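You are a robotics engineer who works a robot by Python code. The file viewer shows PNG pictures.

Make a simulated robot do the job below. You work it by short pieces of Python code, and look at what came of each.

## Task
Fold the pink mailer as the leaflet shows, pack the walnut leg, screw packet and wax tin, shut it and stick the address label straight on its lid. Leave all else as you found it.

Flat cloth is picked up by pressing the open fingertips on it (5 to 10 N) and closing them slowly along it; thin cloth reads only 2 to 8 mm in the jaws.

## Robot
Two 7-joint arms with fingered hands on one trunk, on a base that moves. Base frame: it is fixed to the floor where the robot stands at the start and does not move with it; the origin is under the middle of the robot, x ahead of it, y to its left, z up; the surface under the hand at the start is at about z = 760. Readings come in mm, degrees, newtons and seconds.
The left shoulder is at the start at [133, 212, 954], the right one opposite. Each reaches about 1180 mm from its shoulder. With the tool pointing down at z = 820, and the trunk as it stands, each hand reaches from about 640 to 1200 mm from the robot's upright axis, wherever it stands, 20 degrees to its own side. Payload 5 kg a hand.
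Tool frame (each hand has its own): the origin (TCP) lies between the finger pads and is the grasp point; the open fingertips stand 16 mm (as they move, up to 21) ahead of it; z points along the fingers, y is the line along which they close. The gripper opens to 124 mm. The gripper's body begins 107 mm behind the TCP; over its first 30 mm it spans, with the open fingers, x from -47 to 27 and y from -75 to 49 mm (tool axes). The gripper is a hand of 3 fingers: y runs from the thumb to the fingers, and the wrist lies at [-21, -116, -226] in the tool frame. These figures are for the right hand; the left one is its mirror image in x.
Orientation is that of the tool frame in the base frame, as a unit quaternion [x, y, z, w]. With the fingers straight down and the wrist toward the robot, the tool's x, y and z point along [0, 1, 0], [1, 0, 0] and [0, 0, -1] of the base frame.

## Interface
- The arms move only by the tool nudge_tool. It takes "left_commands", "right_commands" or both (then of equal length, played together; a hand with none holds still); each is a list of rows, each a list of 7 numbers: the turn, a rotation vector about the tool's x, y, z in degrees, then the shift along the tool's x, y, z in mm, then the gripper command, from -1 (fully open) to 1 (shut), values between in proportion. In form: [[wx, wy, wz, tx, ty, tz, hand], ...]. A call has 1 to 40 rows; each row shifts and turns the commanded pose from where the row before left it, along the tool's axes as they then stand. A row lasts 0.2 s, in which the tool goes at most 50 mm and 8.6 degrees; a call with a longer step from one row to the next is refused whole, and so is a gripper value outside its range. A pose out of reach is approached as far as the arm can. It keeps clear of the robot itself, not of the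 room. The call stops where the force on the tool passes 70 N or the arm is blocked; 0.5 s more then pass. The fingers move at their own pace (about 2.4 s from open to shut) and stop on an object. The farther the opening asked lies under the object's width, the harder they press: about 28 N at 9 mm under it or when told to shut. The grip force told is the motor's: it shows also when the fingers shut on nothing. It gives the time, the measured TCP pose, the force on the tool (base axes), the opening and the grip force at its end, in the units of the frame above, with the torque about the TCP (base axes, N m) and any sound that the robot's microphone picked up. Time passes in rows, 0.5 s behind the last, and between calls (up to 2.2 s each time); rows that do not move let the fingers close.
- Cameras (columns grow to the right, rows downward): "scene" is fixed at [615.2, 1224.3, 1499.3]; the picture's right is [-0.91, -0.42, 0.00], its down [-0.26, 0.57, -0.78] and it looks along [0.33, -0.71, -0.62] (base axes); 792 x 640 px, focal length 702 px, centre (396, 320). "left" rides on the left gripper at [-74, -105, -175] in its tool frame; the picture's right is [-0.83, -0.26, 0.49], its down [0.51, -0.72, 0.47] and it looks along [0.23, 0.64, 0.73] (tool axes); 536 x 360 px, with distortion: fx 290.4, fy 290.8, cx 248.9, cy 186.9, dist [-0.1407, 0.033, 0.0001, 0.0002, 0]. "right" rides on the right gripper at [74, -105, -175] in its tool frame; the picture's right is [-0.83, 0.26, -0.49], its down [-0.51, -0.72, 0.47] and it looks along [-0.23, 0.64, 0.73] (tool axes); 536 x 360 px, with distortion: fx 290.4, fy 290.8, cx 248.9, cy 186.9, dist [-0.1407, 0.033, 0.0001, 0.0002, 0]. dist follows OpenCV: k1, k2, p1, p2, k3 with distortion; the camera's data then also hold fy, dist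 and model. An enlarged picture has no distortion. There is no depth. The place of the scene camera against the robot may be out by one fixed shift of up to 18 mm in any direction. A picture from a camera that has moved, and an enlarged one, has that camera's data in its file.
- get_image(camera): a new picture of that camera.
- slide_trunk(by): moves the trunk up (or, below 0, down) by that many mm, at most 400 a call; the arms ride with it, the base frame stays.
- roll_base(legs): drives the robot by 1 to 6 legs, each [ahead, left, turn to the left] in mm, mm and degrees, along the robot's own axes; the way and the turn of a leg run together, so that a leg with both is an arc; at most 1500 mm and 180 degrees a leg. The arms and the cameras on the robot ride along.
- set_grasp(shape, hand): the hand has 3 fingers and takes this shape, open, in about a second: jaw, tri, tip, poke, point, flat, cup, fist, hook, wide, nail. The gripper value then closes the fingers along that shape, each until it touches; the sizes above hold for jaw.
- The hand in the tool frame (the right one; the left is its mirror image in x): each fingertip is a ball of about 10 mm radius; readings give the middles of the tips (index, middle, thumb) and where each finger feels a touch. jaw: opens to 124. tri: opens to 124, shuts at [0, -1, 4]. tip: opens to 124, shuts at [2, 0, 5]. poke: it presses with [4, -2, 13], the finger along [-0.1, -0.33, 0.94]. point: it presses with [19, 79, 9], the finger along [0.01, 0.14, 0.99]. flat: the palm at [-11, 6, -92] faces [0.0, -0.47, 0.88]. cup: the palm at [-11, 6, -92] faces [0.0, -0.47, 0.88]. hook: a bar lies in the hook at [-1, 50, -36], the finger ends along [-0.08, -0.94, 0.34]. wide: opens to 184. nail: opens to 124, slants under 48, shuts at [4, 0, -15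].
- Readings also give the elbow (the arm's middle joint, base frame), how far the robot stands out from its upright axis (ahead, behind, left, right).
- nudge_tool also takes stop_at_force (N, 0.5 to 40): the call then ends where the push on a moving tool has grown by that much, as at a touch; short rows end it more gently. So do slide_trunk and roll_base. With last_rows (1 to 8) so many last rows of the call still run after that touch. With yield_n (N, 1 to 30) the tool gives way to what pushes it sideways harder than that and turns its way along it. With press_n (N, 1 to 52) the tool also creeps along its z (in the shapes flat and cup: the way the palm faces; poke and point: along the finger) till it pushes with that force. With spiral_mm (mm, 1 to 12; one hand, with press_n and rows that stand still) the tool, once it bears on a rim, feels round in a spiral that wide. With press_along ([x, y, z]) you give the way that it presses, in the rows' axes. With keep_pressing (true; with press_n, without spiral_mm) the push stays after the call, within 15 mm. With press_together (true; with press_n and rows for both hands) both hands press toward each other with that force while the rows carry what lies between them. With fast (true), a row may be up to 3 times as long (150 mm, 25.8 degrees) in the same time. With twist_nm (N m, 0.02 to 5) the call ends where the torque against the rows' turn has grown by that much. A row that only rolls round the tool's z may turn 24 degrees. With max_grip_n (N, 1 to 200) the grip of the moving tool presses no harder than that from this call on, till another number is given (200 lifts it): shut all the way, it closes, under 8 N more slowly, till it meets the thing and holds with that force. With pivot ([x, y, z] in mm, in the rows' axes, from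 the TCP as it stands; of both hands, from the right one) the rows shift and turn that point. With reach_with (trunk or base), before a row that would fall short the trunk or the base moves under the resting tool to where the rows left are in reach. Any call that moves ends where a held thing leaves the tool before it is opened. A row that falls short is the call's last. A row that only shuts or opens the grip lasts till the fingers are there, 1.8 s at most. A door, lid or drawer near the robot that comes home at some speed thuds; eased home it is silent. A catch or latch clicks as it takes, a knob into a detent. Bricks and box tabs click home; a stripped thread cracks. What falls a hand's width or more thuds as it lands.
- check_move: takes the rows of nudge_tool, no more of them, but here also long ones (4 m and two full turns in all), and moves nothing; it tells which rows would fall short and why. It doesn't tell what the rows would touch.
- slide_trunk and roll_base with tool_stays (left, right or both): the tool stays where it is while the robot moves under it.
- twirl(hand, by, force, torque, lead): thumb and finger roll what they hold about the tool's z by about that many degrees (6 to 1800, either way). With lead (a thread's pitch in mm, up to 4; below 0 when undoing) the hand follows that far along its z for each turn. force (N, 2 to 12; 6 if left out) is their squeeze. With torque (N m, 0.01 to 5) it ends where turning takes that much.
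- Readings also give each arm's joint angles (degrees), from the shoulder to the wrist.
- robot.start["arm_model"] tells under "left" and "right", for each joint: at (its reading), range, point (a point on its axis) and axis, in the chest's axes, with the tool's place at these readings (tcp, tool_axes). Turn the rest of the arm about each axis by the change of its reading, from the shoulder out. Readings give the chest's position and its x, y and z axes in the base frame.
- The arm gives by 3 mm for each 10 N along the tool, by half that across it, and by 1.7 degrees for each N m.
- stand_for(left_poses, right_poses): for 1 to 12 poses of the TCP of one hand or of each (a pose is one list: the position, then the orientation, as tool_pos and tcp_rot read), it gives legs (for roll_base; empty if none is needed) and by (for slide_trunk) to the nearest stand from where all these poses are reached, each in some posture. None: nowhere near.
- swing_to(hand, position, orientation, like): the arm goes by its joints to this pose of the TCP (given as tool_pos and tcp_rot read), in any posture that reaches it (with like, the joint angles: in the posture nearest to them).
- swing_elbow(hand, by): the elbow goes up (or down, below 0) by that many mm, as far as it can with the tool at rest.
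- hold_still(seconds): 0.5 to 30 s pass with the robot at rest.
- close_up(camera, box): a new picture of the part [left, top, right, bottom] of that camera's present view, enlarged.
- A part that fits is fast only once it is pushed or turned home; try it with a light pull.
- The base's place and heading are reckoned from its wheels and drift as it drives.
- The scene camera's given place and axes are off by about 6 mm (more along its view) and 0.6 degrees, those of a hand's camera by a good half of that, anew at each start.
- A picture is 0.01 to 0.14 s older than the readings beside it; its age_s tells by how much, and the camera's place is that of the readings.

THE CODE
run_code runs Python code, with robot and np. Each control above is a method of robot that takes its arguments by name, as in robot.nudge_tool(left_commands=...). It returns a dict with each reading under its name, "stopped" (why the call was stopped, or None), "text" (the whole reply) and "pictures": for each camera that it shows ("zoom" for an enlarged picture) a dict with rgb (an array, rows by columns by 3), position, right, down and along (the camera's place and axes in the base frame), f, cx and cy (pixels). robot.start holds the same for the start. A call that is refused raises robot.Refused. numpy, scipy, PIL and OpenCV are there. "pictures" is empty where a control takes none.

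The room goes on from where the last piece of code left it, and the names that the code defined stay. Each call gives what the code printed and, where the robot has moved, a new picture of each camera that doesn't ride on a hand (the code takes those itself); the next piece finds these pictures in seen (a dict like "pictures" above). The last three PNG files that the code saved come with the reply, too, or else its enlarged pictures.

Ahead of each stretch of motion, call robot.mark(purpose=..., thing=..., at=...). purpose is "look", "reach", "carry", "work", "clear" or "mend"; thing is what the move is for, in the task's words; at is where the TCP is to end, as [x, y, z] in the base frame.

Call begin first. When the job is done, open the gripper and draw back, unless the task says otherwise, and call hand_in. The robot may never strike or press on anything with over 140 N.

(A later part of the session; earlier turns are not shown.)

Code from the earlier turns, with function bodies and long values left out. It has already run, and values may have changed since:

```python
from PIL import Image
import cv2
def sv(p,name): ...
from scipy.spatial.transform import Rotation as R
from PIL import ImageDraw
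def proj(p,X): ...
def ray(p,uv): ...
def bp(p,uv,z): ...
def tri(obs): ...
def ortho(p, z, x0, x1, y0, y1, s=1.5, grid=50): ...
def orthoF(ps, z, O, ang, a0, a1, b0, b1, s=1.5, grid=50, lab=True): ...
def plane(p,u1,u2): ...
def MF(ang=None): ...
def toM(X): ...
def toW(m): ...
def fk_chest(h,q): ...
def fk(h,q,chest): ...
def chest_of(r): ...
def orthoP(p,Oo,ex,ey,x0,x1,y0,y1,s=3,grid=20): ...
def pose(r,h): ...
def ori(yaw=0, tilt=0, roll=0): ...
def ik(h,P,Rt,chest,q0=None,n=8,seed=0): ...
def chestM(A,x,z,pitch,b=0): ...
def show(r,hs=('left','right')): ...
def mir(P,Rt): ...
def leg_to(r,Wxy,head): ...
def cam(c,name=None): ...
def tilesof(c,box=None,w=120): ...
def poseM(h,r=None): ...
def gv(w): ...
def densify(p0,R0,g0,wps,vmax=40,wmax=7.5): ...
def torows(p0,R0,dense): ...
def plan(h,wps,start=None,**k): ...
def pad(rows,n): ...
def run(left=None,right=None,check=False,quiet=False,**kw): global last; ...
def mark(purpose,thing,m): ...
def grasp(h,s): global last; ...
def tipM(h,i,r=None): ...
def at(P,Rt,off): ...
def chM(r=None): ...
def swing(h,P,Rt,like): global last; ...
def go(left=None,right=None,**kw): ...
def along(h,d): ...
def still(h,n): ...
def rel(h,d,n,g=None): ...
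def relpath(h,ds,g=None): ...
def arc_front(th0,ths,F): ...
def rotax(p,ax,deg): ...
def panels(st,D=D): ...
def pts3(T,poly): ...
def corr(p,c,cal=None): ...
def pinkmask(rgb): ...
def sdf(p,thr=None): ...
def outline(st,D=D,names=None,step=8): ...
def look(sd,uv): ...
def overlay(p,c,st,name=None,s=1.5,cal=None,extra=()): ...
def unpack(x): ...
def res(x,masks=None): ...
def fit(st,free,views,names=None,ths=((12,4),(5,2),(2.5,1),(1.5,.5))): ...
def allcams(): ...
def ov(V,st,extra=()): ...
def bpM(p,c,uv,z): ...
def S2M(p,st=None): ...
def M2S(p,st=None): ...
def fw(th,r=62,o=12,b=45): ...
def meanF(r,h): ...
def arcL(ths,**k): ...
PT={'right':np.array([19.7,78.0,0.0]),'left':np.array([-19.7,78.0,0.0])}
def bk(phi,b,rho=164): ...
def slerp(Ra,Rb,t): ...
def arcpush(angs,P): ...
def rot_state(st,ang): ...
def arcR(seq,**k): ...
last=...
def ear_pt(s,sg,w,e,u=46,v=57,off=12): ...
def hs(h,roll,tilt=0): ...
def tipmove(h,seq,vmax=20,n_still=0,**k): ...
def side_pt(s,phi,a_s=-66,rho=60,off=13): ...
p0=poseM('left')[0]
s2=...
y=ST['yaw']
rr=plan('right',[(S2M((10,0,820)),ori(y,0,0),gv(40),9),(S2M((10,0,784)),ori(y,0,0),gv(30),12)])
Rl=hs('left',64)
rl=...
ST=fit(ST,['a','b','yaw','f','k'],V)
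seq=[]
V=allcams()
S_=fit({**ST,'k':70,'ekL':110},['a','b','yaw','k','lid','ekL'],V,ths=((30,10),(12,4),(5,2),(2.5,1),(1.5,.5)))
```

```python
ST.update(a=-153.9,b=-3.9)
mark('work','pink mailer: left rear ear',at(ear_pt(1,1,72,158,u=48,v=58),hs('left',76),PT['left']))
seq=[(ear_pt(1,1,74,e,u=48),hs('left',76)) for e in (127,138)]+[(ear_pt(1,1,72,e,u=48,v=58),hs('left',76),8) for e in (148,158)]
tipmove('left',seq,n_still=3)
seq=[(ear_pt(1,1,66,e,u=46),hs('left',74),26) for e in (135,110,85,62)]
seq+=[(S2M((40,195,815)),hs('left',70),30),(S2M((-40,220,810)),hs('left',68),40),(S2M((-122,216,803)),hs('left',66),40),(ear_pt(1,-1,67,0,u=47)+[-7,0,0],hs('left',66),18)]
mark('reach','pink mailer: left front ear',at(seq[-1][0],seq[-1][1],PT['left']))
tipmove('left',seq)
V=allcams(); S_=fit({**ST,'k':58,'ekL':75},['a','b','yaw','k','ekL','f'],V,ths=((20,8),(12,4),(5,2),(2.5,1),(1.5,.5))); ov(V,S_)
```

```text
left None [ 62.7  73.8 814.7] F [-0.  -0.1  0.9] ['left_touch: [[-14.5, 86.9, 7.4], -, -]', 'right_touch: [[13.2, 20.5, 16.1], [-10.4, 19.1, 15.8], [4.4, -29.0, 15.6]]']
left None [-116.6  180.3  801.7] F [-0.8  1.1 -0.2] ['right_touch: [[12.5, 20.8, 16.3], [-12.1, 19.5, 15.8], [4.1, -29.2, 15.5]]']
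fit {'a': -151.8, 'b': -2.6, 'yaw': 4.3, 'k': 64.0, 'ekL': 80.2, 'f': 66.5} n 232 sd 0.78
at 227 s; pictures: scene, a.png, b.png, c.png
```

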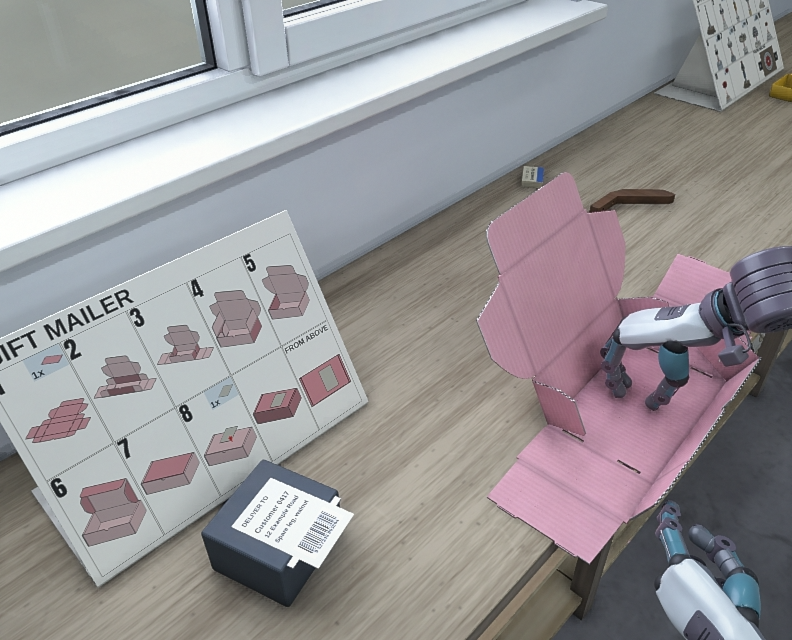

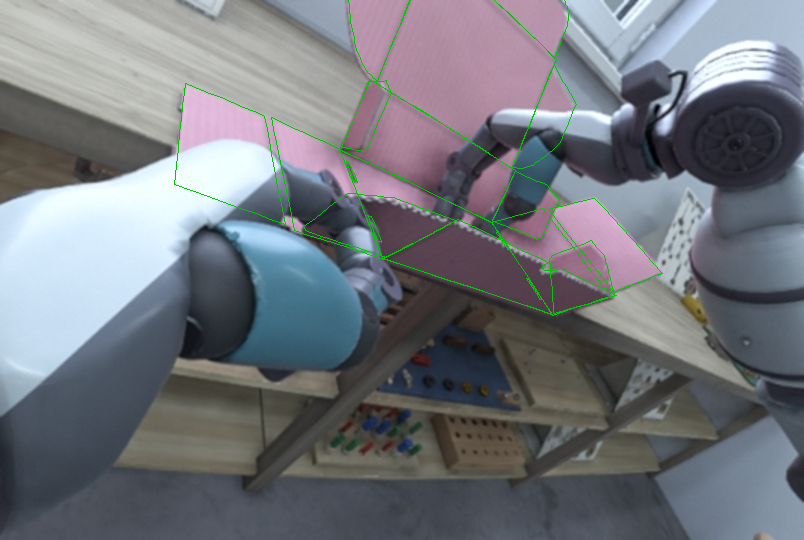

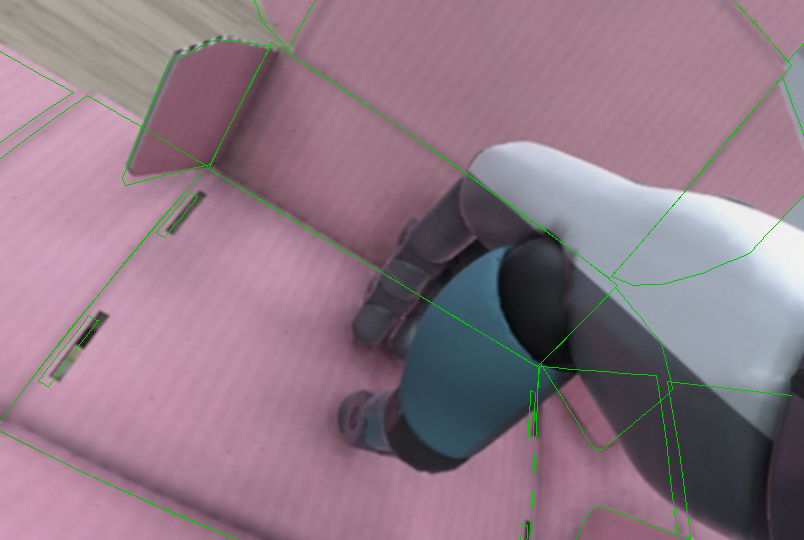

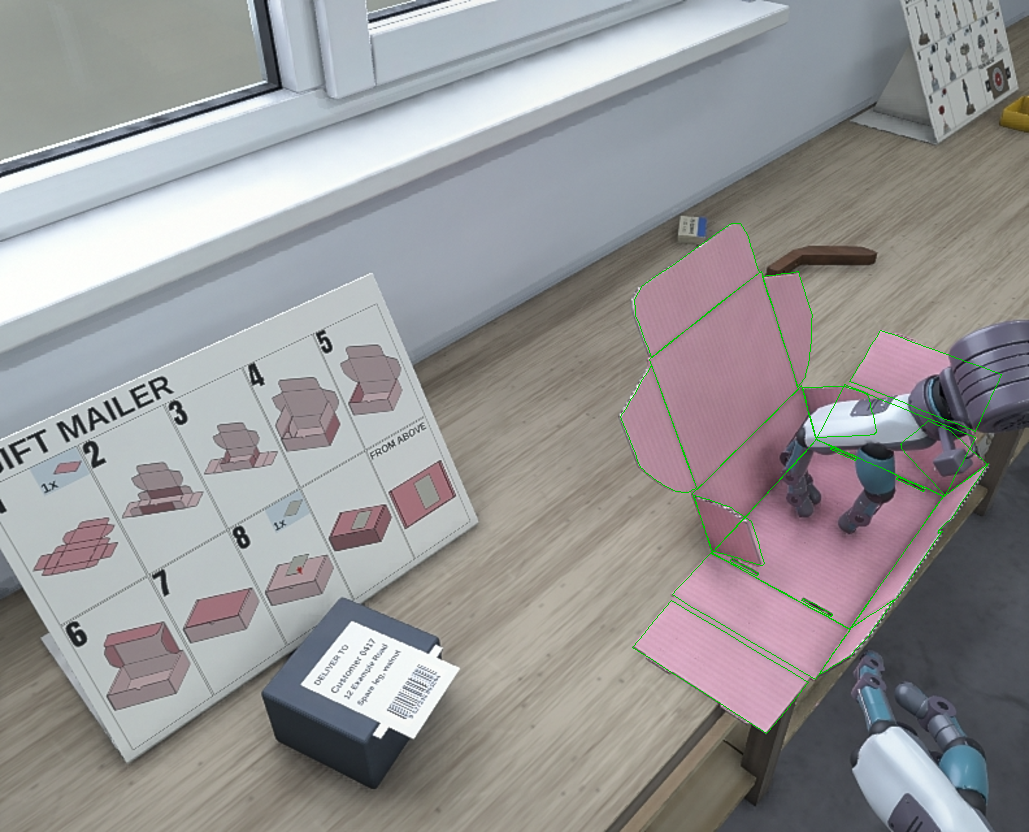

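```python
ST.update(a=-153.0,b=-3.4,yaw=4.1,k=63,ekL=80,f=67)
mark('work','pink mailer: left front ear',at(ear_pt(1,-1,74,156,u=45,v=58),hs('left',75,-41),PT['left']))
seq=[]
for e,w,ro,ti in [(0,69,66,0),(8,73,67,0),(20,75,68,-2),(35,76,70,-5),(50,76,72,-9),(65,76,74,-14),(80,76,75,-19),(94,76,75,-24),(108,76,75,-29),(122,75,75,-34),(135,74,75,-38),(147,74,75,-40),(156,74,75,-41)]:
    seq.append((ear_pt(1,-1,w,e,u=45,v=58),hs('left',ro,ti)))
tipmove('left',seq,n_still=2)
V=allcams(); S_=fit({**ST,'efL':145},['a','b','yaw','f','efL'],V,ths=((20,8),(12,4),(5,2),(2.5,1),(1.5,.5))); ov(V,S_)
```

```text
left None [-56.7  75.6 816.4] F [-0.   0.7  0.4] ['left_touch: [[-17.2, 76.3, 8.3], -, -]', 'right_touch: [[12.6, 21.2, 16.1], [-11.4, 20.4, 15.1], [3.8, -29.1, 16.4]]']
fit {'a': -153.0, 'b': -3.0, 'yaw': 3.8, 'f': 71.6, 'efL': 152.1} n 156 sd 0.82
at 230 s; pictures: scene, a.png, b.png, c.png
```

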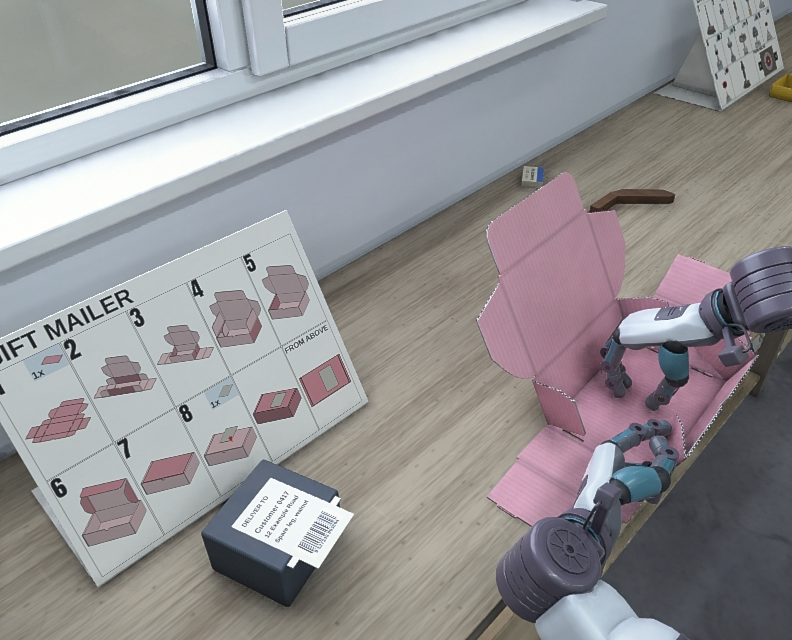

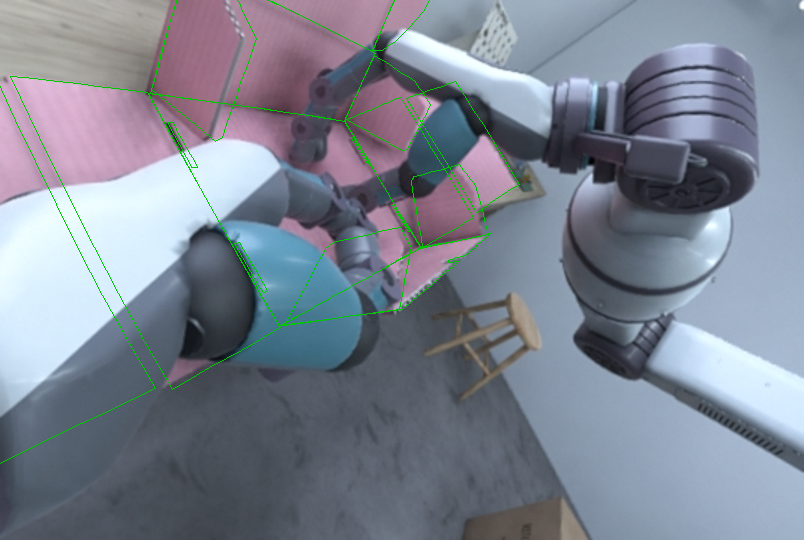

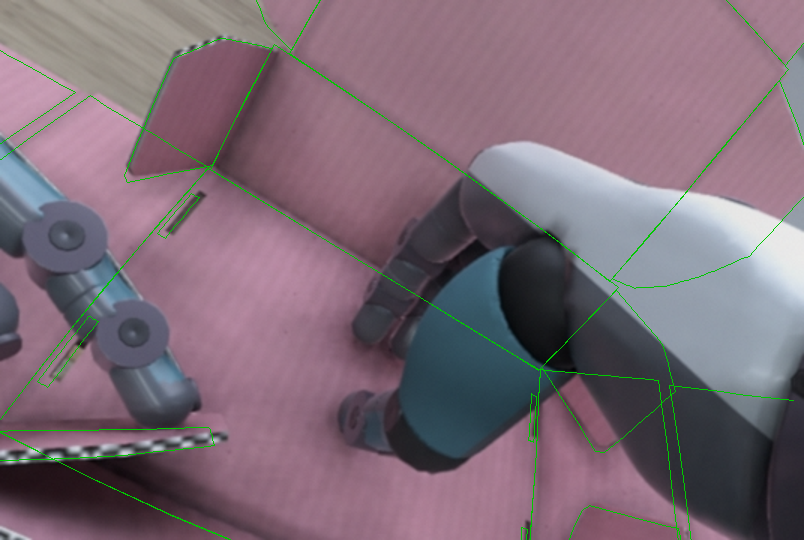

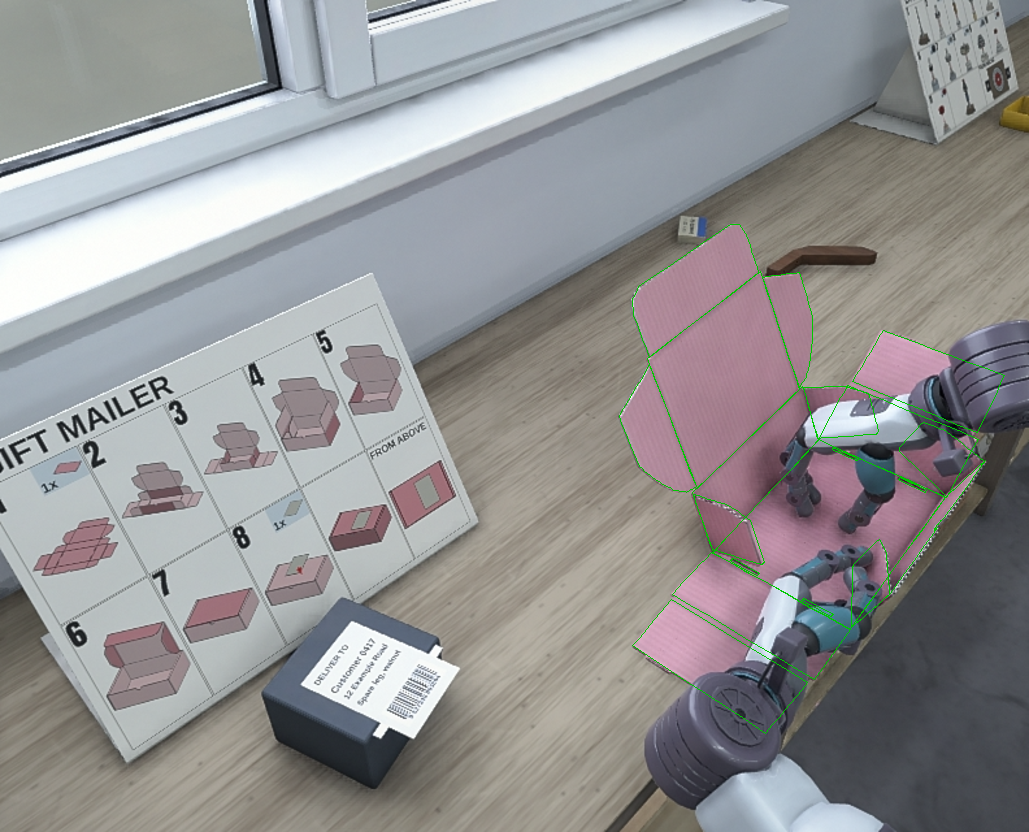

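```python
seq=[(ear_pt(1,-1,73,e,u=45,v=58),hs('left',75,ti),26) for e,ti in ((135,-38),(110,-30),(85,-22),(62,-15))]
seq+=[(S2M((-85,190,812)),hs('left',78,-8),25),(S2M((-105,200,790)),hs('left',84,-3),28),(S2M((-103,190,743)),hs('left',90,0),25),(S2M((-60,185,744)),hs('left',90,0),15)]
mark('reach','pink mailer: left side wall',at(seq[-1][0],seq[-1][1],PT['left']))
tipmove('left',seq)
mark('work','pink mailer: left side wall',at(side_pt(1,60,-60),hs('left',90,0),PT['left']))
seq=[(side_pt(1,ph,-60),hs('left',90,0),12) for ph in (10,20,30,40,50,60)]
r=tipmove('left',seq)
V=allcams(); S_=fit({**ST,'efL':78,'oL':60,'f':69},['a','b','yaw','f','k','efL','oL'],V,ths=((20,8),(12,4),(5,2),(2.5,1),(1.5,.5))); ov(V,S_)
```

```text
left None [-63.2 186.8 742.5] F [-0.5 -0.5  0.1] ['right_touch: [[12.8, 21.6, 15.8], [-12.2, 20.4, 15.4], [4.4, -29.2, 16.0]]']
left None [-57.8 168.  810. ] F [ 0.1  1.4 -1. ] ['left_touch: [[-25.9, 87.1, 7.0], -, -]', 'right_touch: [[13.4, 23.1, 16.2], [-12.1, 19.9, 14.8], [4.4, -29.0, 16.7]]']
fit {'a': -152.5, 'b': -4.0, 'yaw': 4.0, 'f': 70.6, 'k': 63.2, 'efL': 74.3, 'oL': 55.8} n 218 sd 0.74
at 235 s; pictures: scene, a.png, b.png, c.png
```

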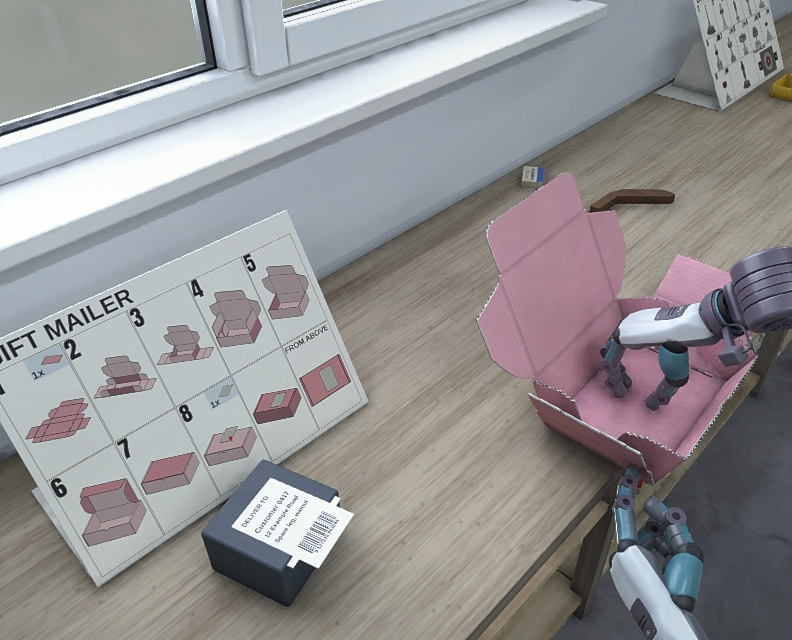

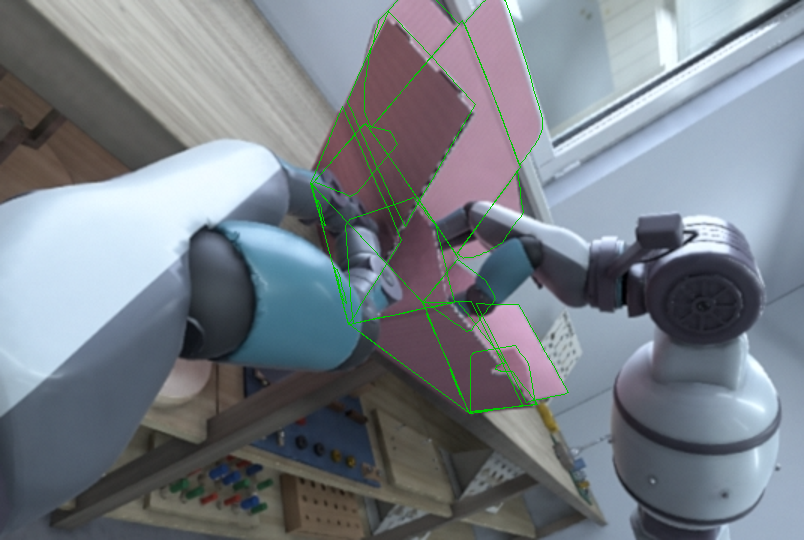

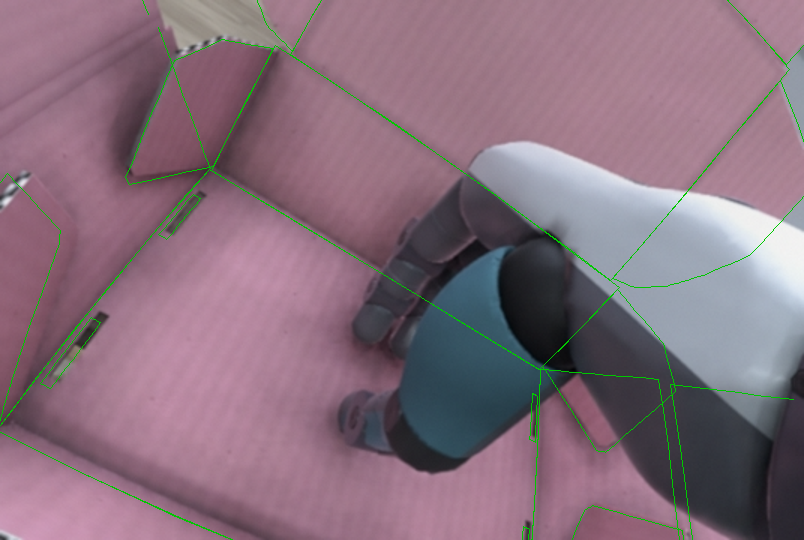

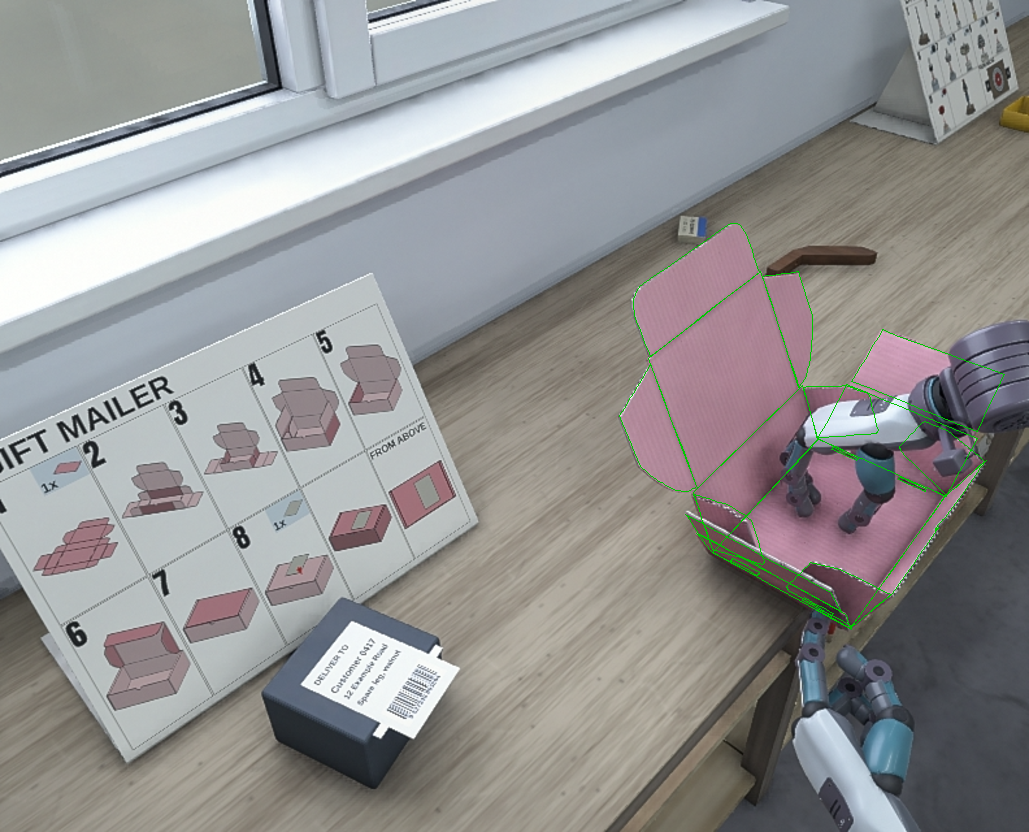

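```python
ST.update(a=-152.8,b=-3.7,yaw=4.0,f=70,k=63,efL=76)
mark('work','pink mailer: left side wall',at(side_pt(1,104,-60),hs('left',90,-8),PT['left']))
seq=[(side_pt(1,ph,-60),hs('left',90,t),12) for ph,t in ((72,-2),(84,-5),(96,-7),(105,-8))]
r=tipmove('left',seq,n_still=2,stop_at_force=9)
Rc=hs('left',75,-12)
wp=[(at(side_pt(1,ph,-60),hs('left',90,t),PT['left']),hs('left',90,t),-1,18) for ph,t in ((88,-5),(70,-3),(52,-3))]
wp+=[(at(S2M((-45,208,808)),hs('left',83,-6),PT['left']),hs('left',83,-6),-1,25),(S2M((-50,238,800)),hs('left',77,-10),-1,35),(S2M((18,240,800)),Rc,-1,30)]
mark('reach','pink mailer: left end',S2M((18,240,800)))
go(left=plan('left',wp))
grasp('left','wide')
r=robot.hold_still(seconds=0.5); last={**last,**r}; print(r['left_fingertips'],r['left_gripper_width'])
V=allcams(); S_=fit({**ST,'efL':78,'oL':43},['a','b','yaw','f','k','oL'],V,ths=((20,8),(12,4),(5,2),(2.5,1),(1.5,.5))); ov(V,S_)
```

```text
left None [-61.8 125.8 823.1] F [-1.1  6.3 -0.8] ['left_touch: [[-14.2, 85.2, 7.2], -, -]', 'right_touch: [[12.1, 22.5, 15.8], [-11.4, 20.5, 14.4], [2.4, -29.0, 15.3]]']
t 240.4 stopped: None
left M [-149.8  230.8  801.2] y [ 0.99 -0.15 -0.05] z [-0.16 -0.95 -0.26] F [ 0.2 -0.7  0. ] w 119.2 gf 0.1 q [44, 30, 0, 91, 98, -66, 14]
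  | right_still pressing with: 25
  | right_touch: [[12.9, 22.1, 15.6], [-12.2, 20.3, 14.8], [4.1, -28.8, 15.7]]
  | left joints allow a turn about the tool's z of: [100.0, -170.0]
left wide [[-9.5, 101.8, -18.8], [14.6, 98.5, -16.7], [-2.5, -98.5, -14.9]] 153.6
[[-9.5, 101.8, -18.8], [15.2, 101.2, -18.0], [-0.7, -103.9, -18.9]] 183.9
fit {'a': -152.8, 'b': -2.8, 'yaw': 4.0, 'f': 68.4, 'k': 62.1, 'oL': 44.9} n 208 sd 0.77
at 242 s; pictures: scene, a.png, b.png, c.png
```

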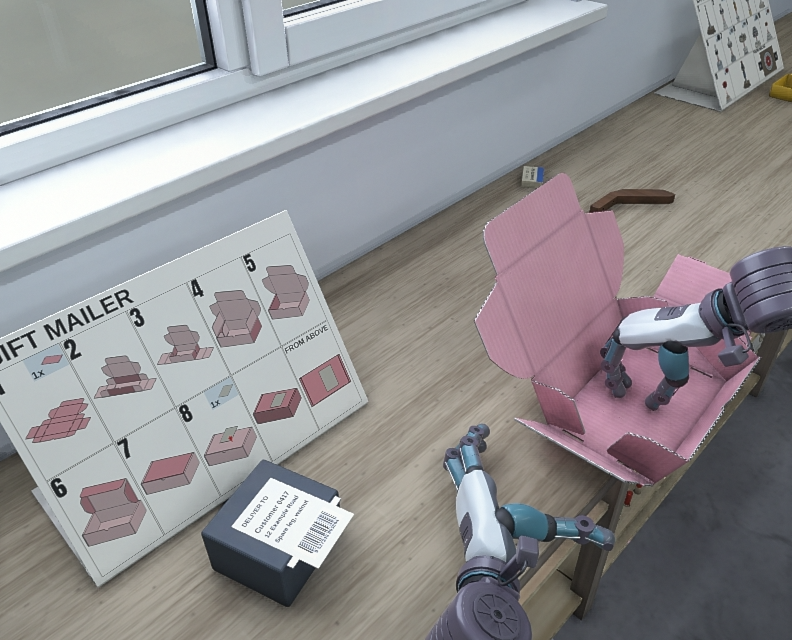

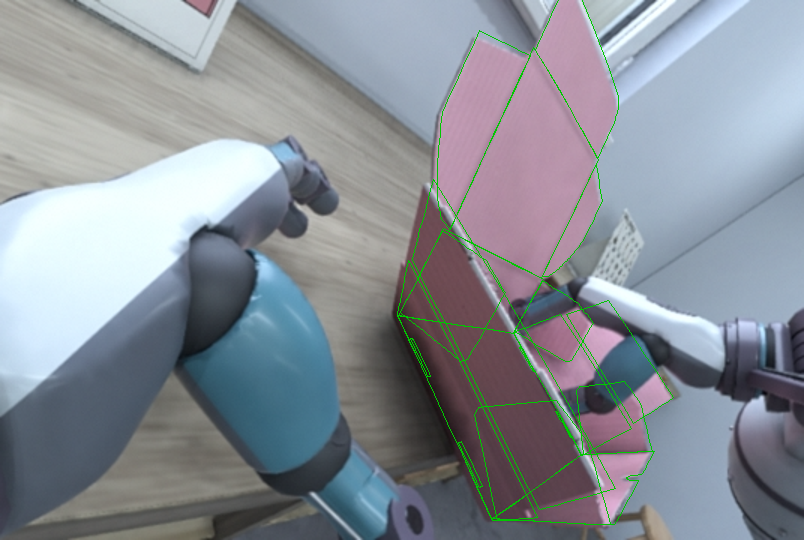

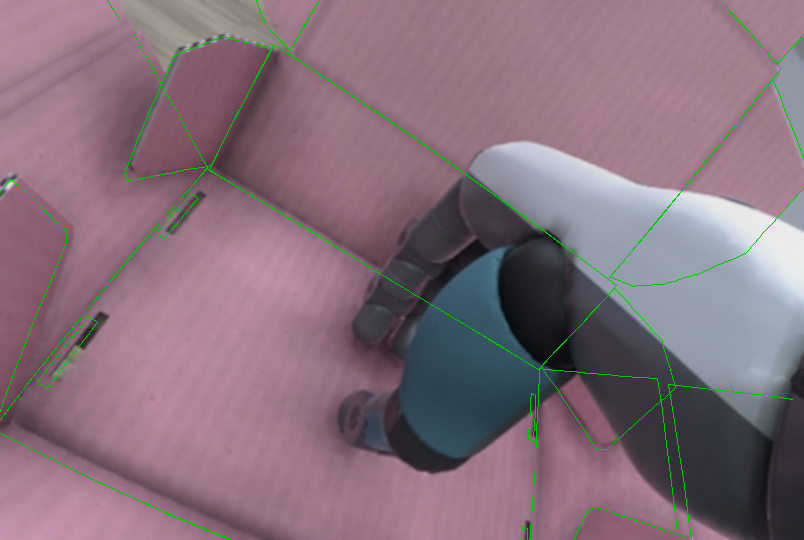

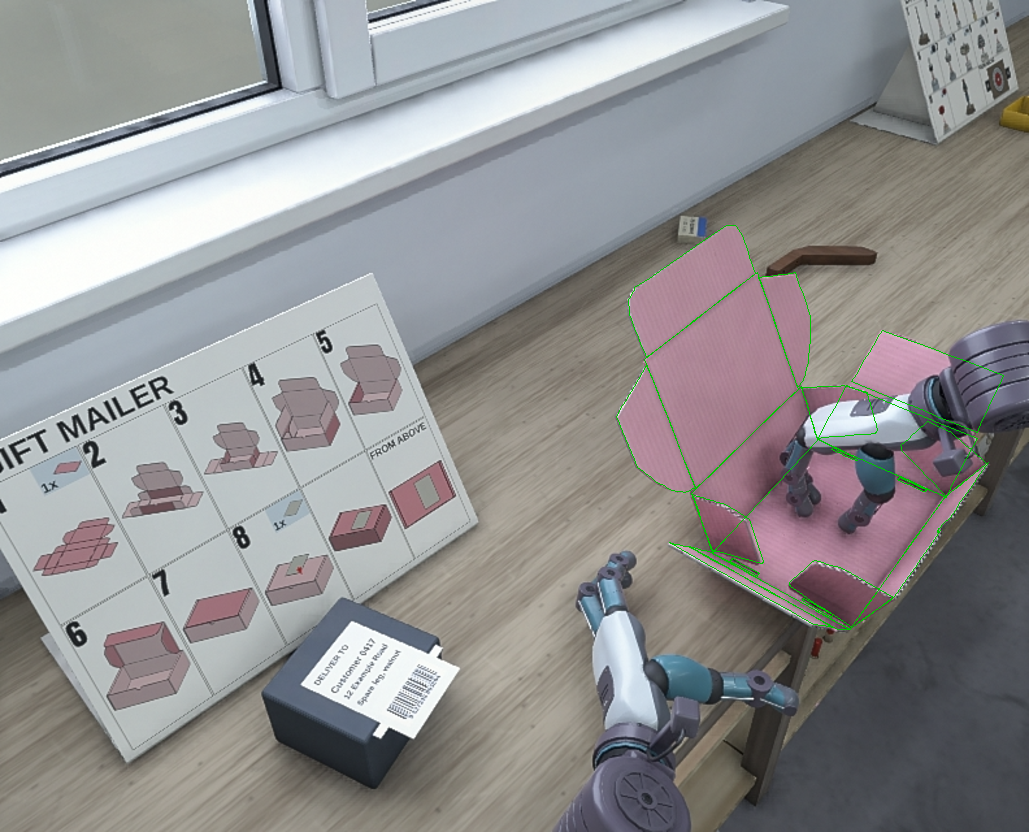

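```python
ST=S_
z=robot.close_up(camera='scene',box=[420,400,640,578])['pictures']['zoom']
def toolortho(p,c,h,x,y0=-140,y1=140,z0=-170,z1=30,s=3):
    P,Rt=poseM(h); q=corr(p,c)
    Y,Z=np.meshgrid(np.arange(y0,y1,1/s),np.arange(z1,z0,-1/s))
    X=P+np.stack([np.full(Y.shape,x),Y,Z],-1).reshape(-1,3)@Rt.T
    uv=proj(q,toW(X)).reshape(*Y.shape,2).astype(np.float32)
    I=Image.fromarray(cv2.remap(p['rgb'],uv[...,0],uv[...,1],cv2.INTER_CUBIC)); Dr=ImageDraw.Draw(I)
    for yy in range(y0,y1,20): Dr.line([((yy-y0)*s,0),((yy-y0)*s,I.size[1])],fill=(255,255,0) if yy else (255,0,0)); Dr.text(((yy-y0)*s+2,2),str(yy),fill=(255,0,0))
    for zz in range(20,z0,-20): Dr.line([(0,(z1-zz)*s),(I.size[0],(z1-zz)*s)],fill=(255,255,0)); Dr.text((2,(z1-zz)*s+2),str(zz),fill=(255,0,0))
    for t in last[h+'_fingertips']:
        u,v=(t[1]-y0)*s,(z1-t[2])*s; Dr.ellipse([u-10*s,v-10*s,u+10*s,v+10*s],outline=(0,255,0))
    return I
toolortho(z,'scene','left',-9.5).save('a.png'); toolortho(z,'scene','left',-1).save('b.png'); Image.fromarray(z['rgb']).save('c.png')
```

```text
at 242 s; pictures: a.png, b.png, c.png
```

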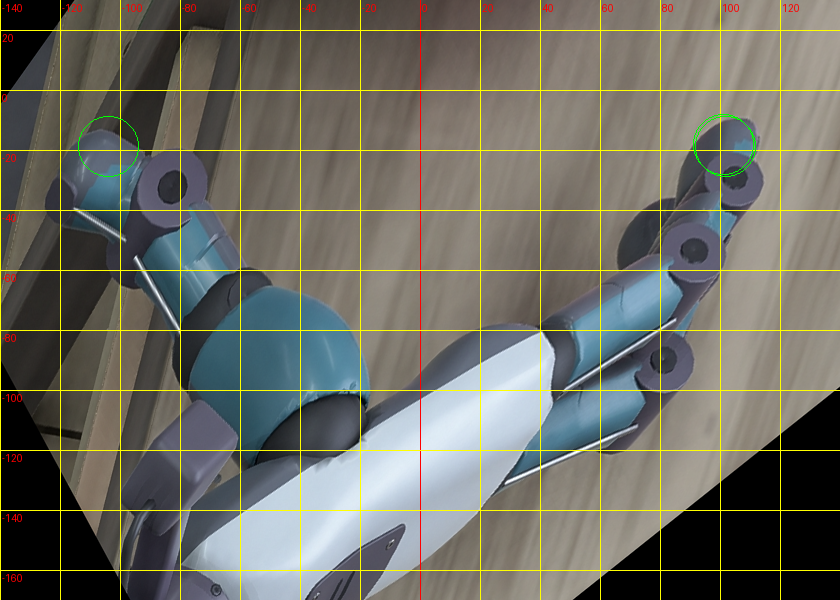

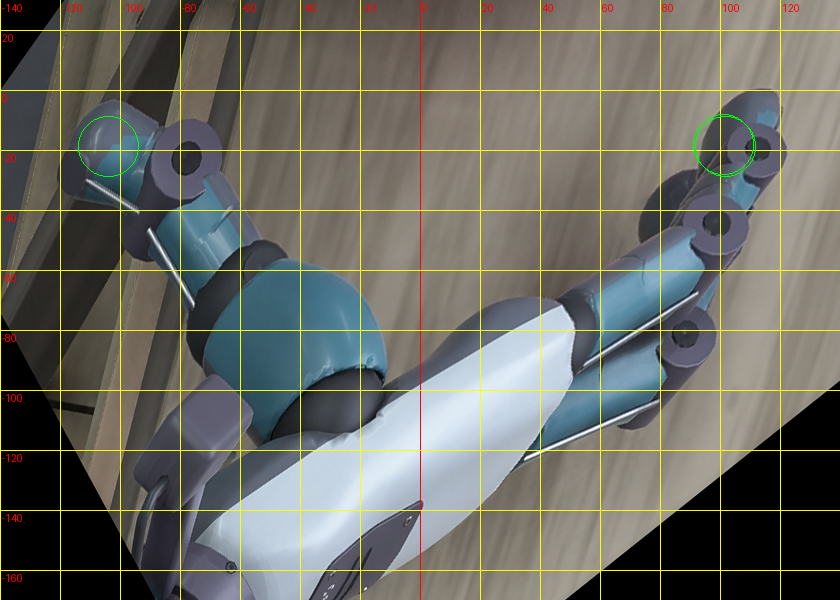

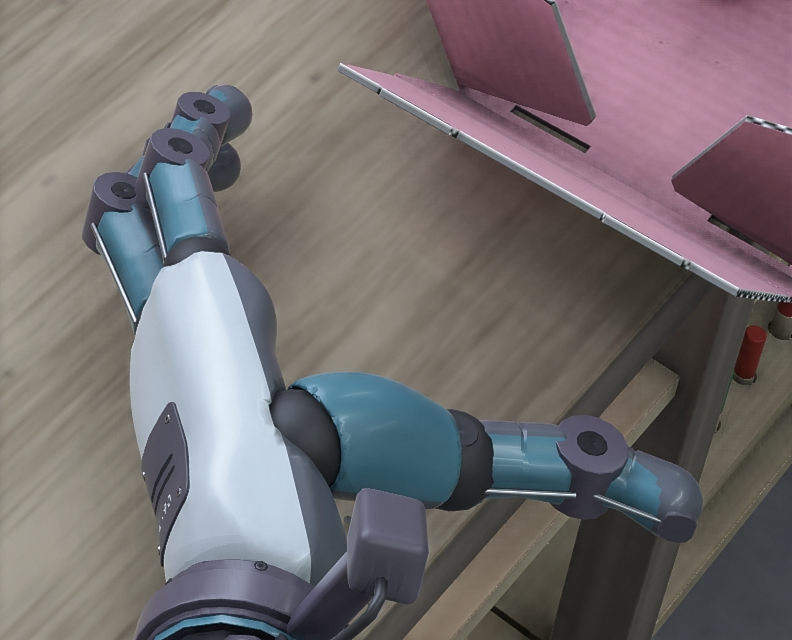

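```python
WI=np.array([-9.5,101.8,-18.8])
def wpose(Ia,Ib,t,z=800,off=WI,roll=75):
    Rt=hs('left',roll,t); P=at(S2M((Ia,Ib,0)),Rt,off); P[2]=z; return P,Rt
def tipsS(h): return [M2S(tipM(h,i)).round(1).tolist() for i in range(3)]
def touches(r): return [l for l in r['text'].split('\n') if 'touch' in l or 'sound' in l]
mark('reach','pink mailer: left end',wpose(126,109,-10)[0])
wp=[(*wpose(128,175,-10),-1,25),(*wpose(127,140,-10),-1,14),(*wpose(126,109,-10),-1,9)]
r=go(left=plan('left',wp),quiet=True); print(r['stopped'],tipsS('left'),meanF(r,'left'),touches(r))
V=allcams(); S_=fit({**ST,'oL':75},['a','b','yaw','f','k','oL'],V,ths=((20,8),(12,4),(5,2),(2.5,1),(1.5,.5))); ov(V,S_)
z=robot.close_up(camera='scene',box=[470,330,730,540])['pictures']['zoom']; Image.fromarray(z['rgb']).save('c.png')
```

```text
None [[126.8, 107.5, 808.3], [126.2, 113.4, 784.3], [-74.5, 147.7, 808.5]] [ 0.3  1.3 -0.4] ['left_touch: [-, -, [-5.0, -102.1, -11.1]]', 'right_touch: [[12.6, 22.3, 16.1], [-11.9, 20.0, 15.9], [4.5, -28.3, 15.6]]']
fit {'a': -152.5, 'b': -2.5, 'yaw': 4.3, 'f': 67.9, 'k': 62.5, 'oL': 75.2} n 152 sd 0.6
at 244 s; pictures: scene, a.png, b.png, c.png
```

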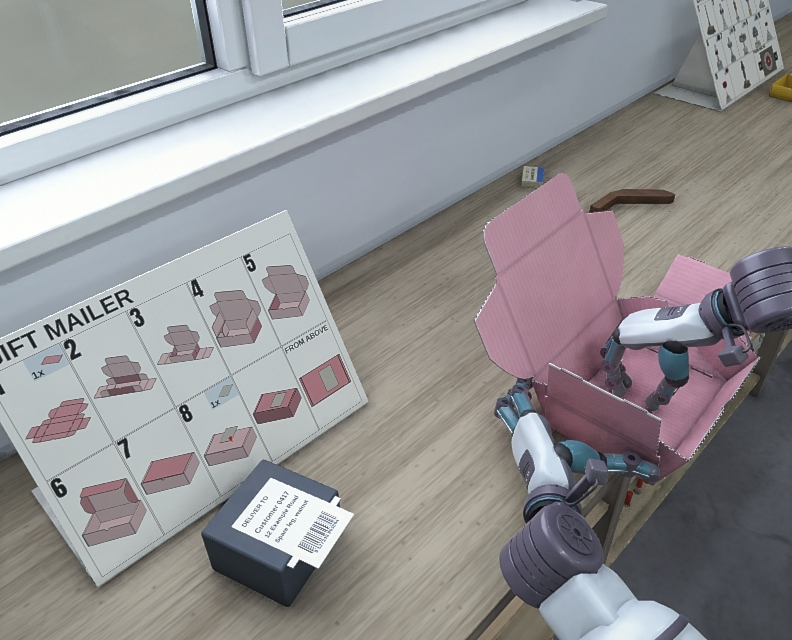

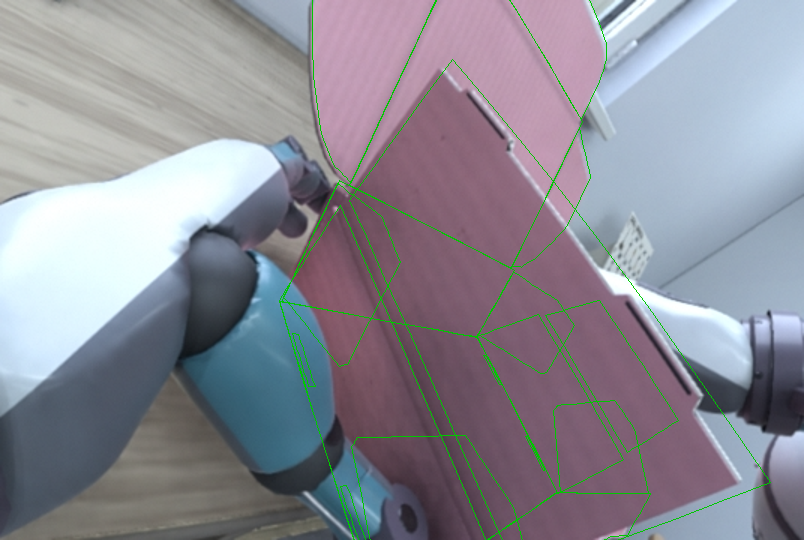

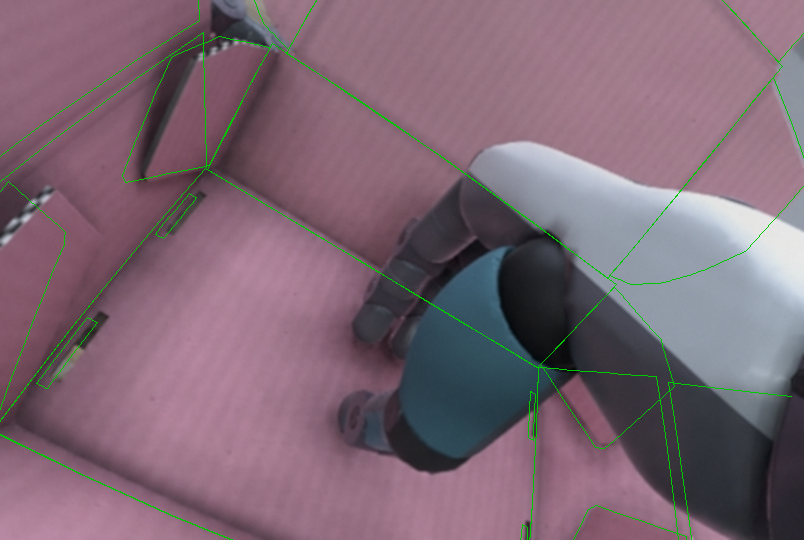

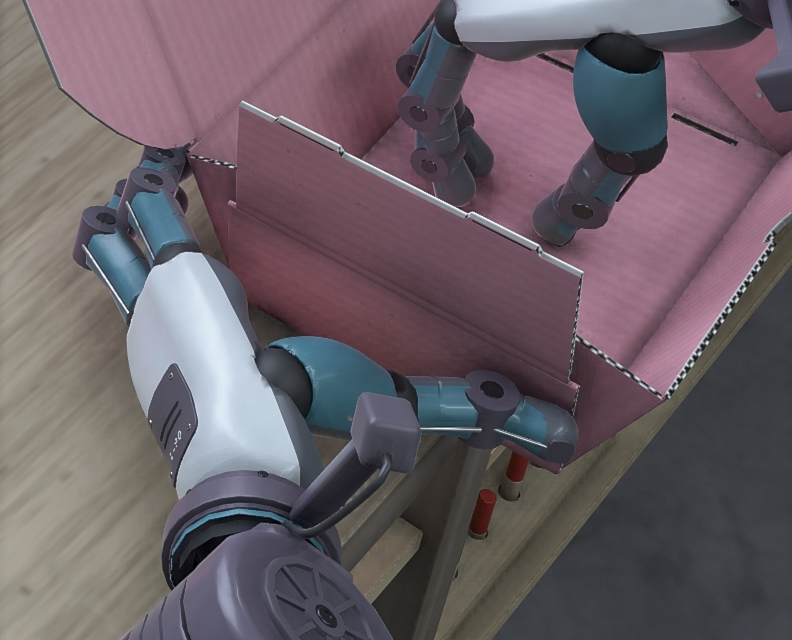

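```python
mark('work','pink mailer: back wall',wpose(94,108,-10)[0])
wp=[(*wpose(110,108,-11,z=801),-1,8),(*wpose(94,108,-10,z=802),-1,6)]
r=go(left=plan('left',wp)+still('left',2),quiet=True,stop_at_force=9); print(r['stopped'],tipsS('left'),meanF(r,'left'),touches(r))
V=allcams(); S_=fit({**ST,'oL':72,'k':87,'ekL':88,'ekR':88},['a','b','yaw','f','k','oL','oR','lid','dR','dL'],V,ths=((20,8),(12,4),(5,2),(2.5,1),(1.5,.5))); ov(V,S_)
z=robot.close_up(camera='scene',box=[470,290,790,548])['pictures']['zoom']; Image.fromarray(z['rgb']).save('c.png')
```

```text
None [[96.3, 112.0, 810.6], [94.0, 115.8, 788.0], [-108.4, 146.8, 812.1]] [ 7.5  1.  -0.7] ['left_touch: [[-13.6, 80.9, -54.2], -, -]', 'right_touch: [[13.0, 20.8, 15.8], [-12.3, 19.7, 15.3], [2.2, -30.4, 15.7]]']
fit {'a': -153.2, 'b': -2.1, 'yaw': 4.6, 'f': 67.9, 'k': 93.9, 'oL': 70.4, 'oR': 41.6, 'lid': -17.9, 'dR': -1.6, 'dL': -5.9} n 170 sd 0.79
at 247 s; pictures: scene, a.png, b.png, c.png
```

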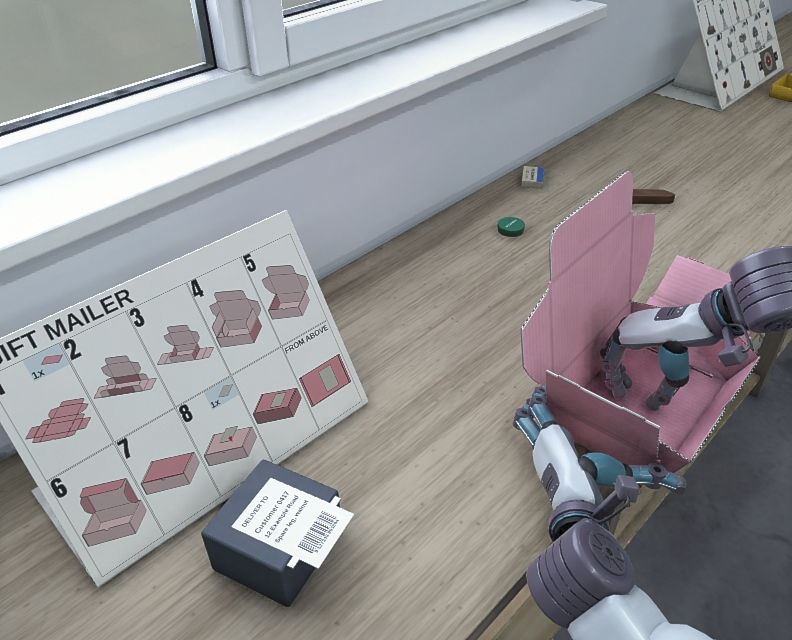

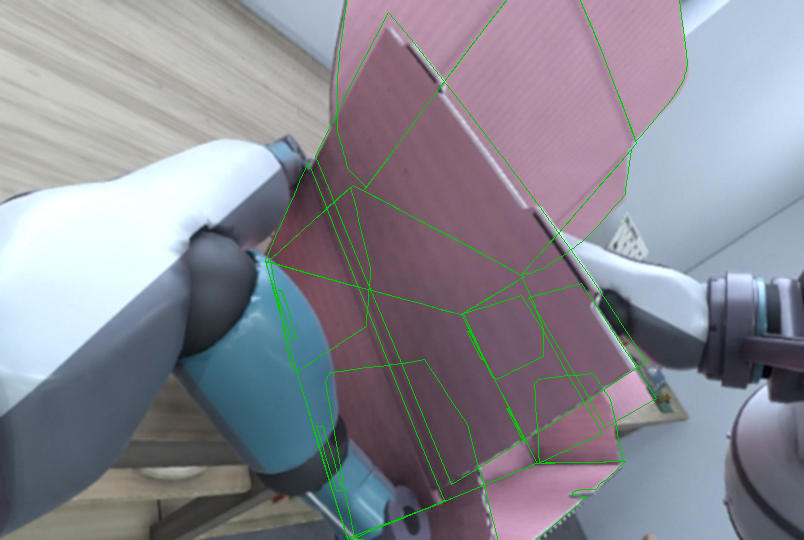

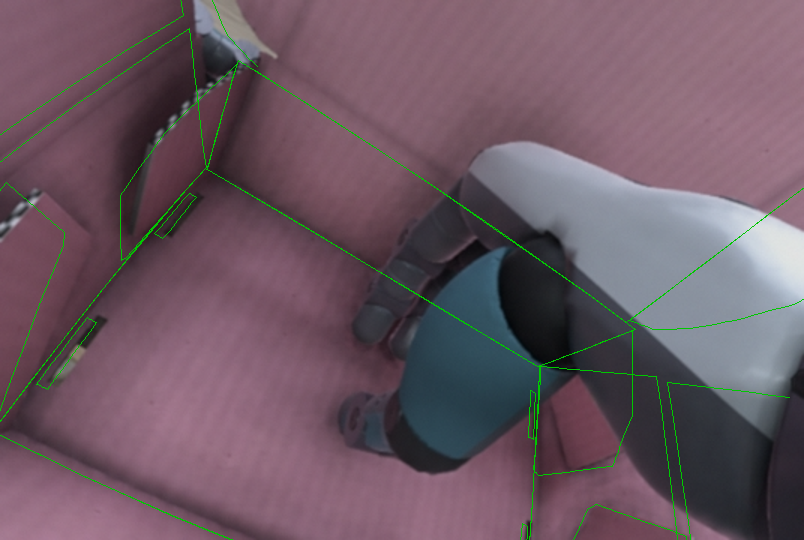

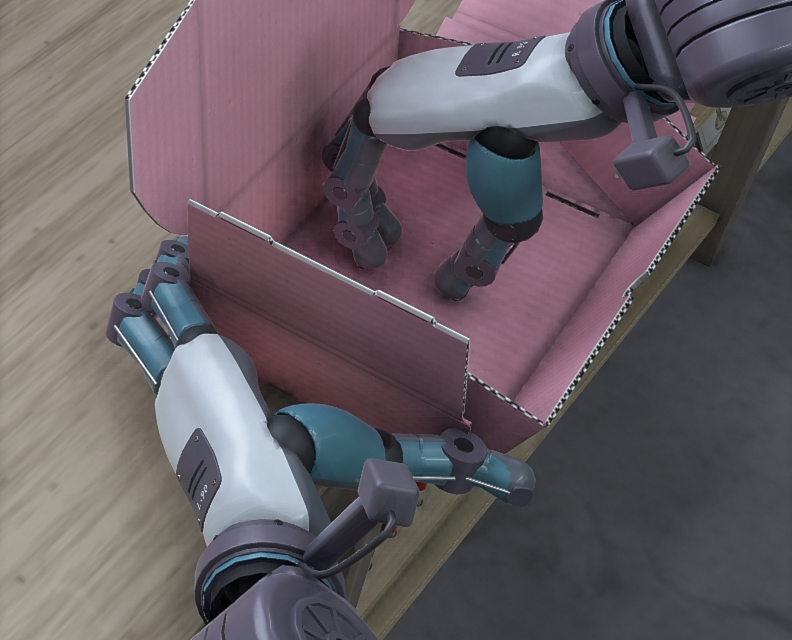

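```python
def vpose(I,t,psi,roll=75,off=WI):
    Q=R.from_euler('z',ST['yaw'],degrees=True).as_matrix()
    Rt=Q@R.from_euler('y',-psi,degrees=True).as_matrix()@ori(0,t,-roll)
    return at(S2M(I),Rt,off),Rt
WT=np.array([-0.7,-103.9,-18.9]); WM=np.array([15.2,101.2,-18.0])
for I,t,ps in [((100,113,812),-9,4),((101,115,813),-5,8),((100,116,813),-1,9),((99,116,813),0,9)]:
    P,Rt=vpose(I,t,ps); print(I,t,ps,'thumb',M2S(P+Rt@WT).round(1),'mid',M2S(P+Rt@WM).round(1),'pip',M2S(P+Rt@np.array([-13.6,80.9,-54.2])).round(1),'palm',M2S(P+Rt@np.array([37,0,-107])).round(1),M2S(P+Rt@np.array([30,45,-85])).round(1))
print(M2S(poseM('left')[0]+poseM('left')[1]@np.array([-13.6,80.9,-54.2])).round(1))
print(R.from_matrix(poseM('left')[1]@vpose((94,108,810),-10,0)[1].T).as_rotvec(degrees=True))
```

```text
(100, 113, 812) -9 4 thumb [-102.6  146.5  797.7] mid [101.  118.7 788. ] pip [ 84.  148.9 824.8] palm [ 14.7 224.6 787.7] [ 55.7 195.  789.9]
(101, 115, 813) -5 8 thumb [-101.4  134.7  780.7] mid [103.7 120.7 789.1] pip [ 81.6 149.8 824. ] palm [ 11.  220.5 780.3] [ 53.4 193.7 786.3]
(100, 116, 813) -1 9 thumb [-102.   121.8  773.4] mid [103.2 121.6 789.1] pip [ 77.9 149.5 822.9] palm [  4.4 214.9 776. ] [ 48.3 191.1 783.8]
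(99, 116, 813) 0 9 thumb [-102.8  118.4  772.5] mid [102.2 121.6 789.1] pip [ 76.3 149.1 822.7] palm [  1.9 213.2 775.3] [ 46.2 190.2 783.4]
[ 80.2 146.3 825.8]
[-0.3247349   0.01993267  0.32585947]
at 247 s; pictures: none, as the robot has not moved
```

```python
mark('reach','pink mailer: front wall',vpose((100,115,813),-0.5,9)[0])
wp=[(*vpose((100,113,812),-9,4),-1,6),(*vpose((102,115,813),-5,8.5),-1,6),(*vpose((101,115,813),-0.5,9.3),-1,4)]
rows=plan('left',wp,wmax=2.0)
r=go(left=rows+still('left',2),quiet=True,stop_at_force=9); print(len(rows),r['stopped'],tipsS('left'),meanF(r,'left'),touches(r))
z=robot.close_up(camera='scene',box=[490,330,750,540])['pictures']['zoom']; Image.fromarray(z['rgb']).save('c.png')
cam('left','a.png'); cam('right','b.png')
```

```text
10 None [[99.4, 115.6, 811.9], [102.3, 121.5, 788.3], [-102.7, 123.0, 772.5]] [0.  6.8 3.4] ['left_touch: [[-11.7, 91.4, -24.8], -, [-3.2, -80.5, -22.4]]', 'right_touch: [[13.5, 20.6, 15.4], [-11.1, 19.8, 14.4], [2.2, -30.6, 16.1]]']
at 249 s; pictures: scene, c.png, a.png, b.png
```

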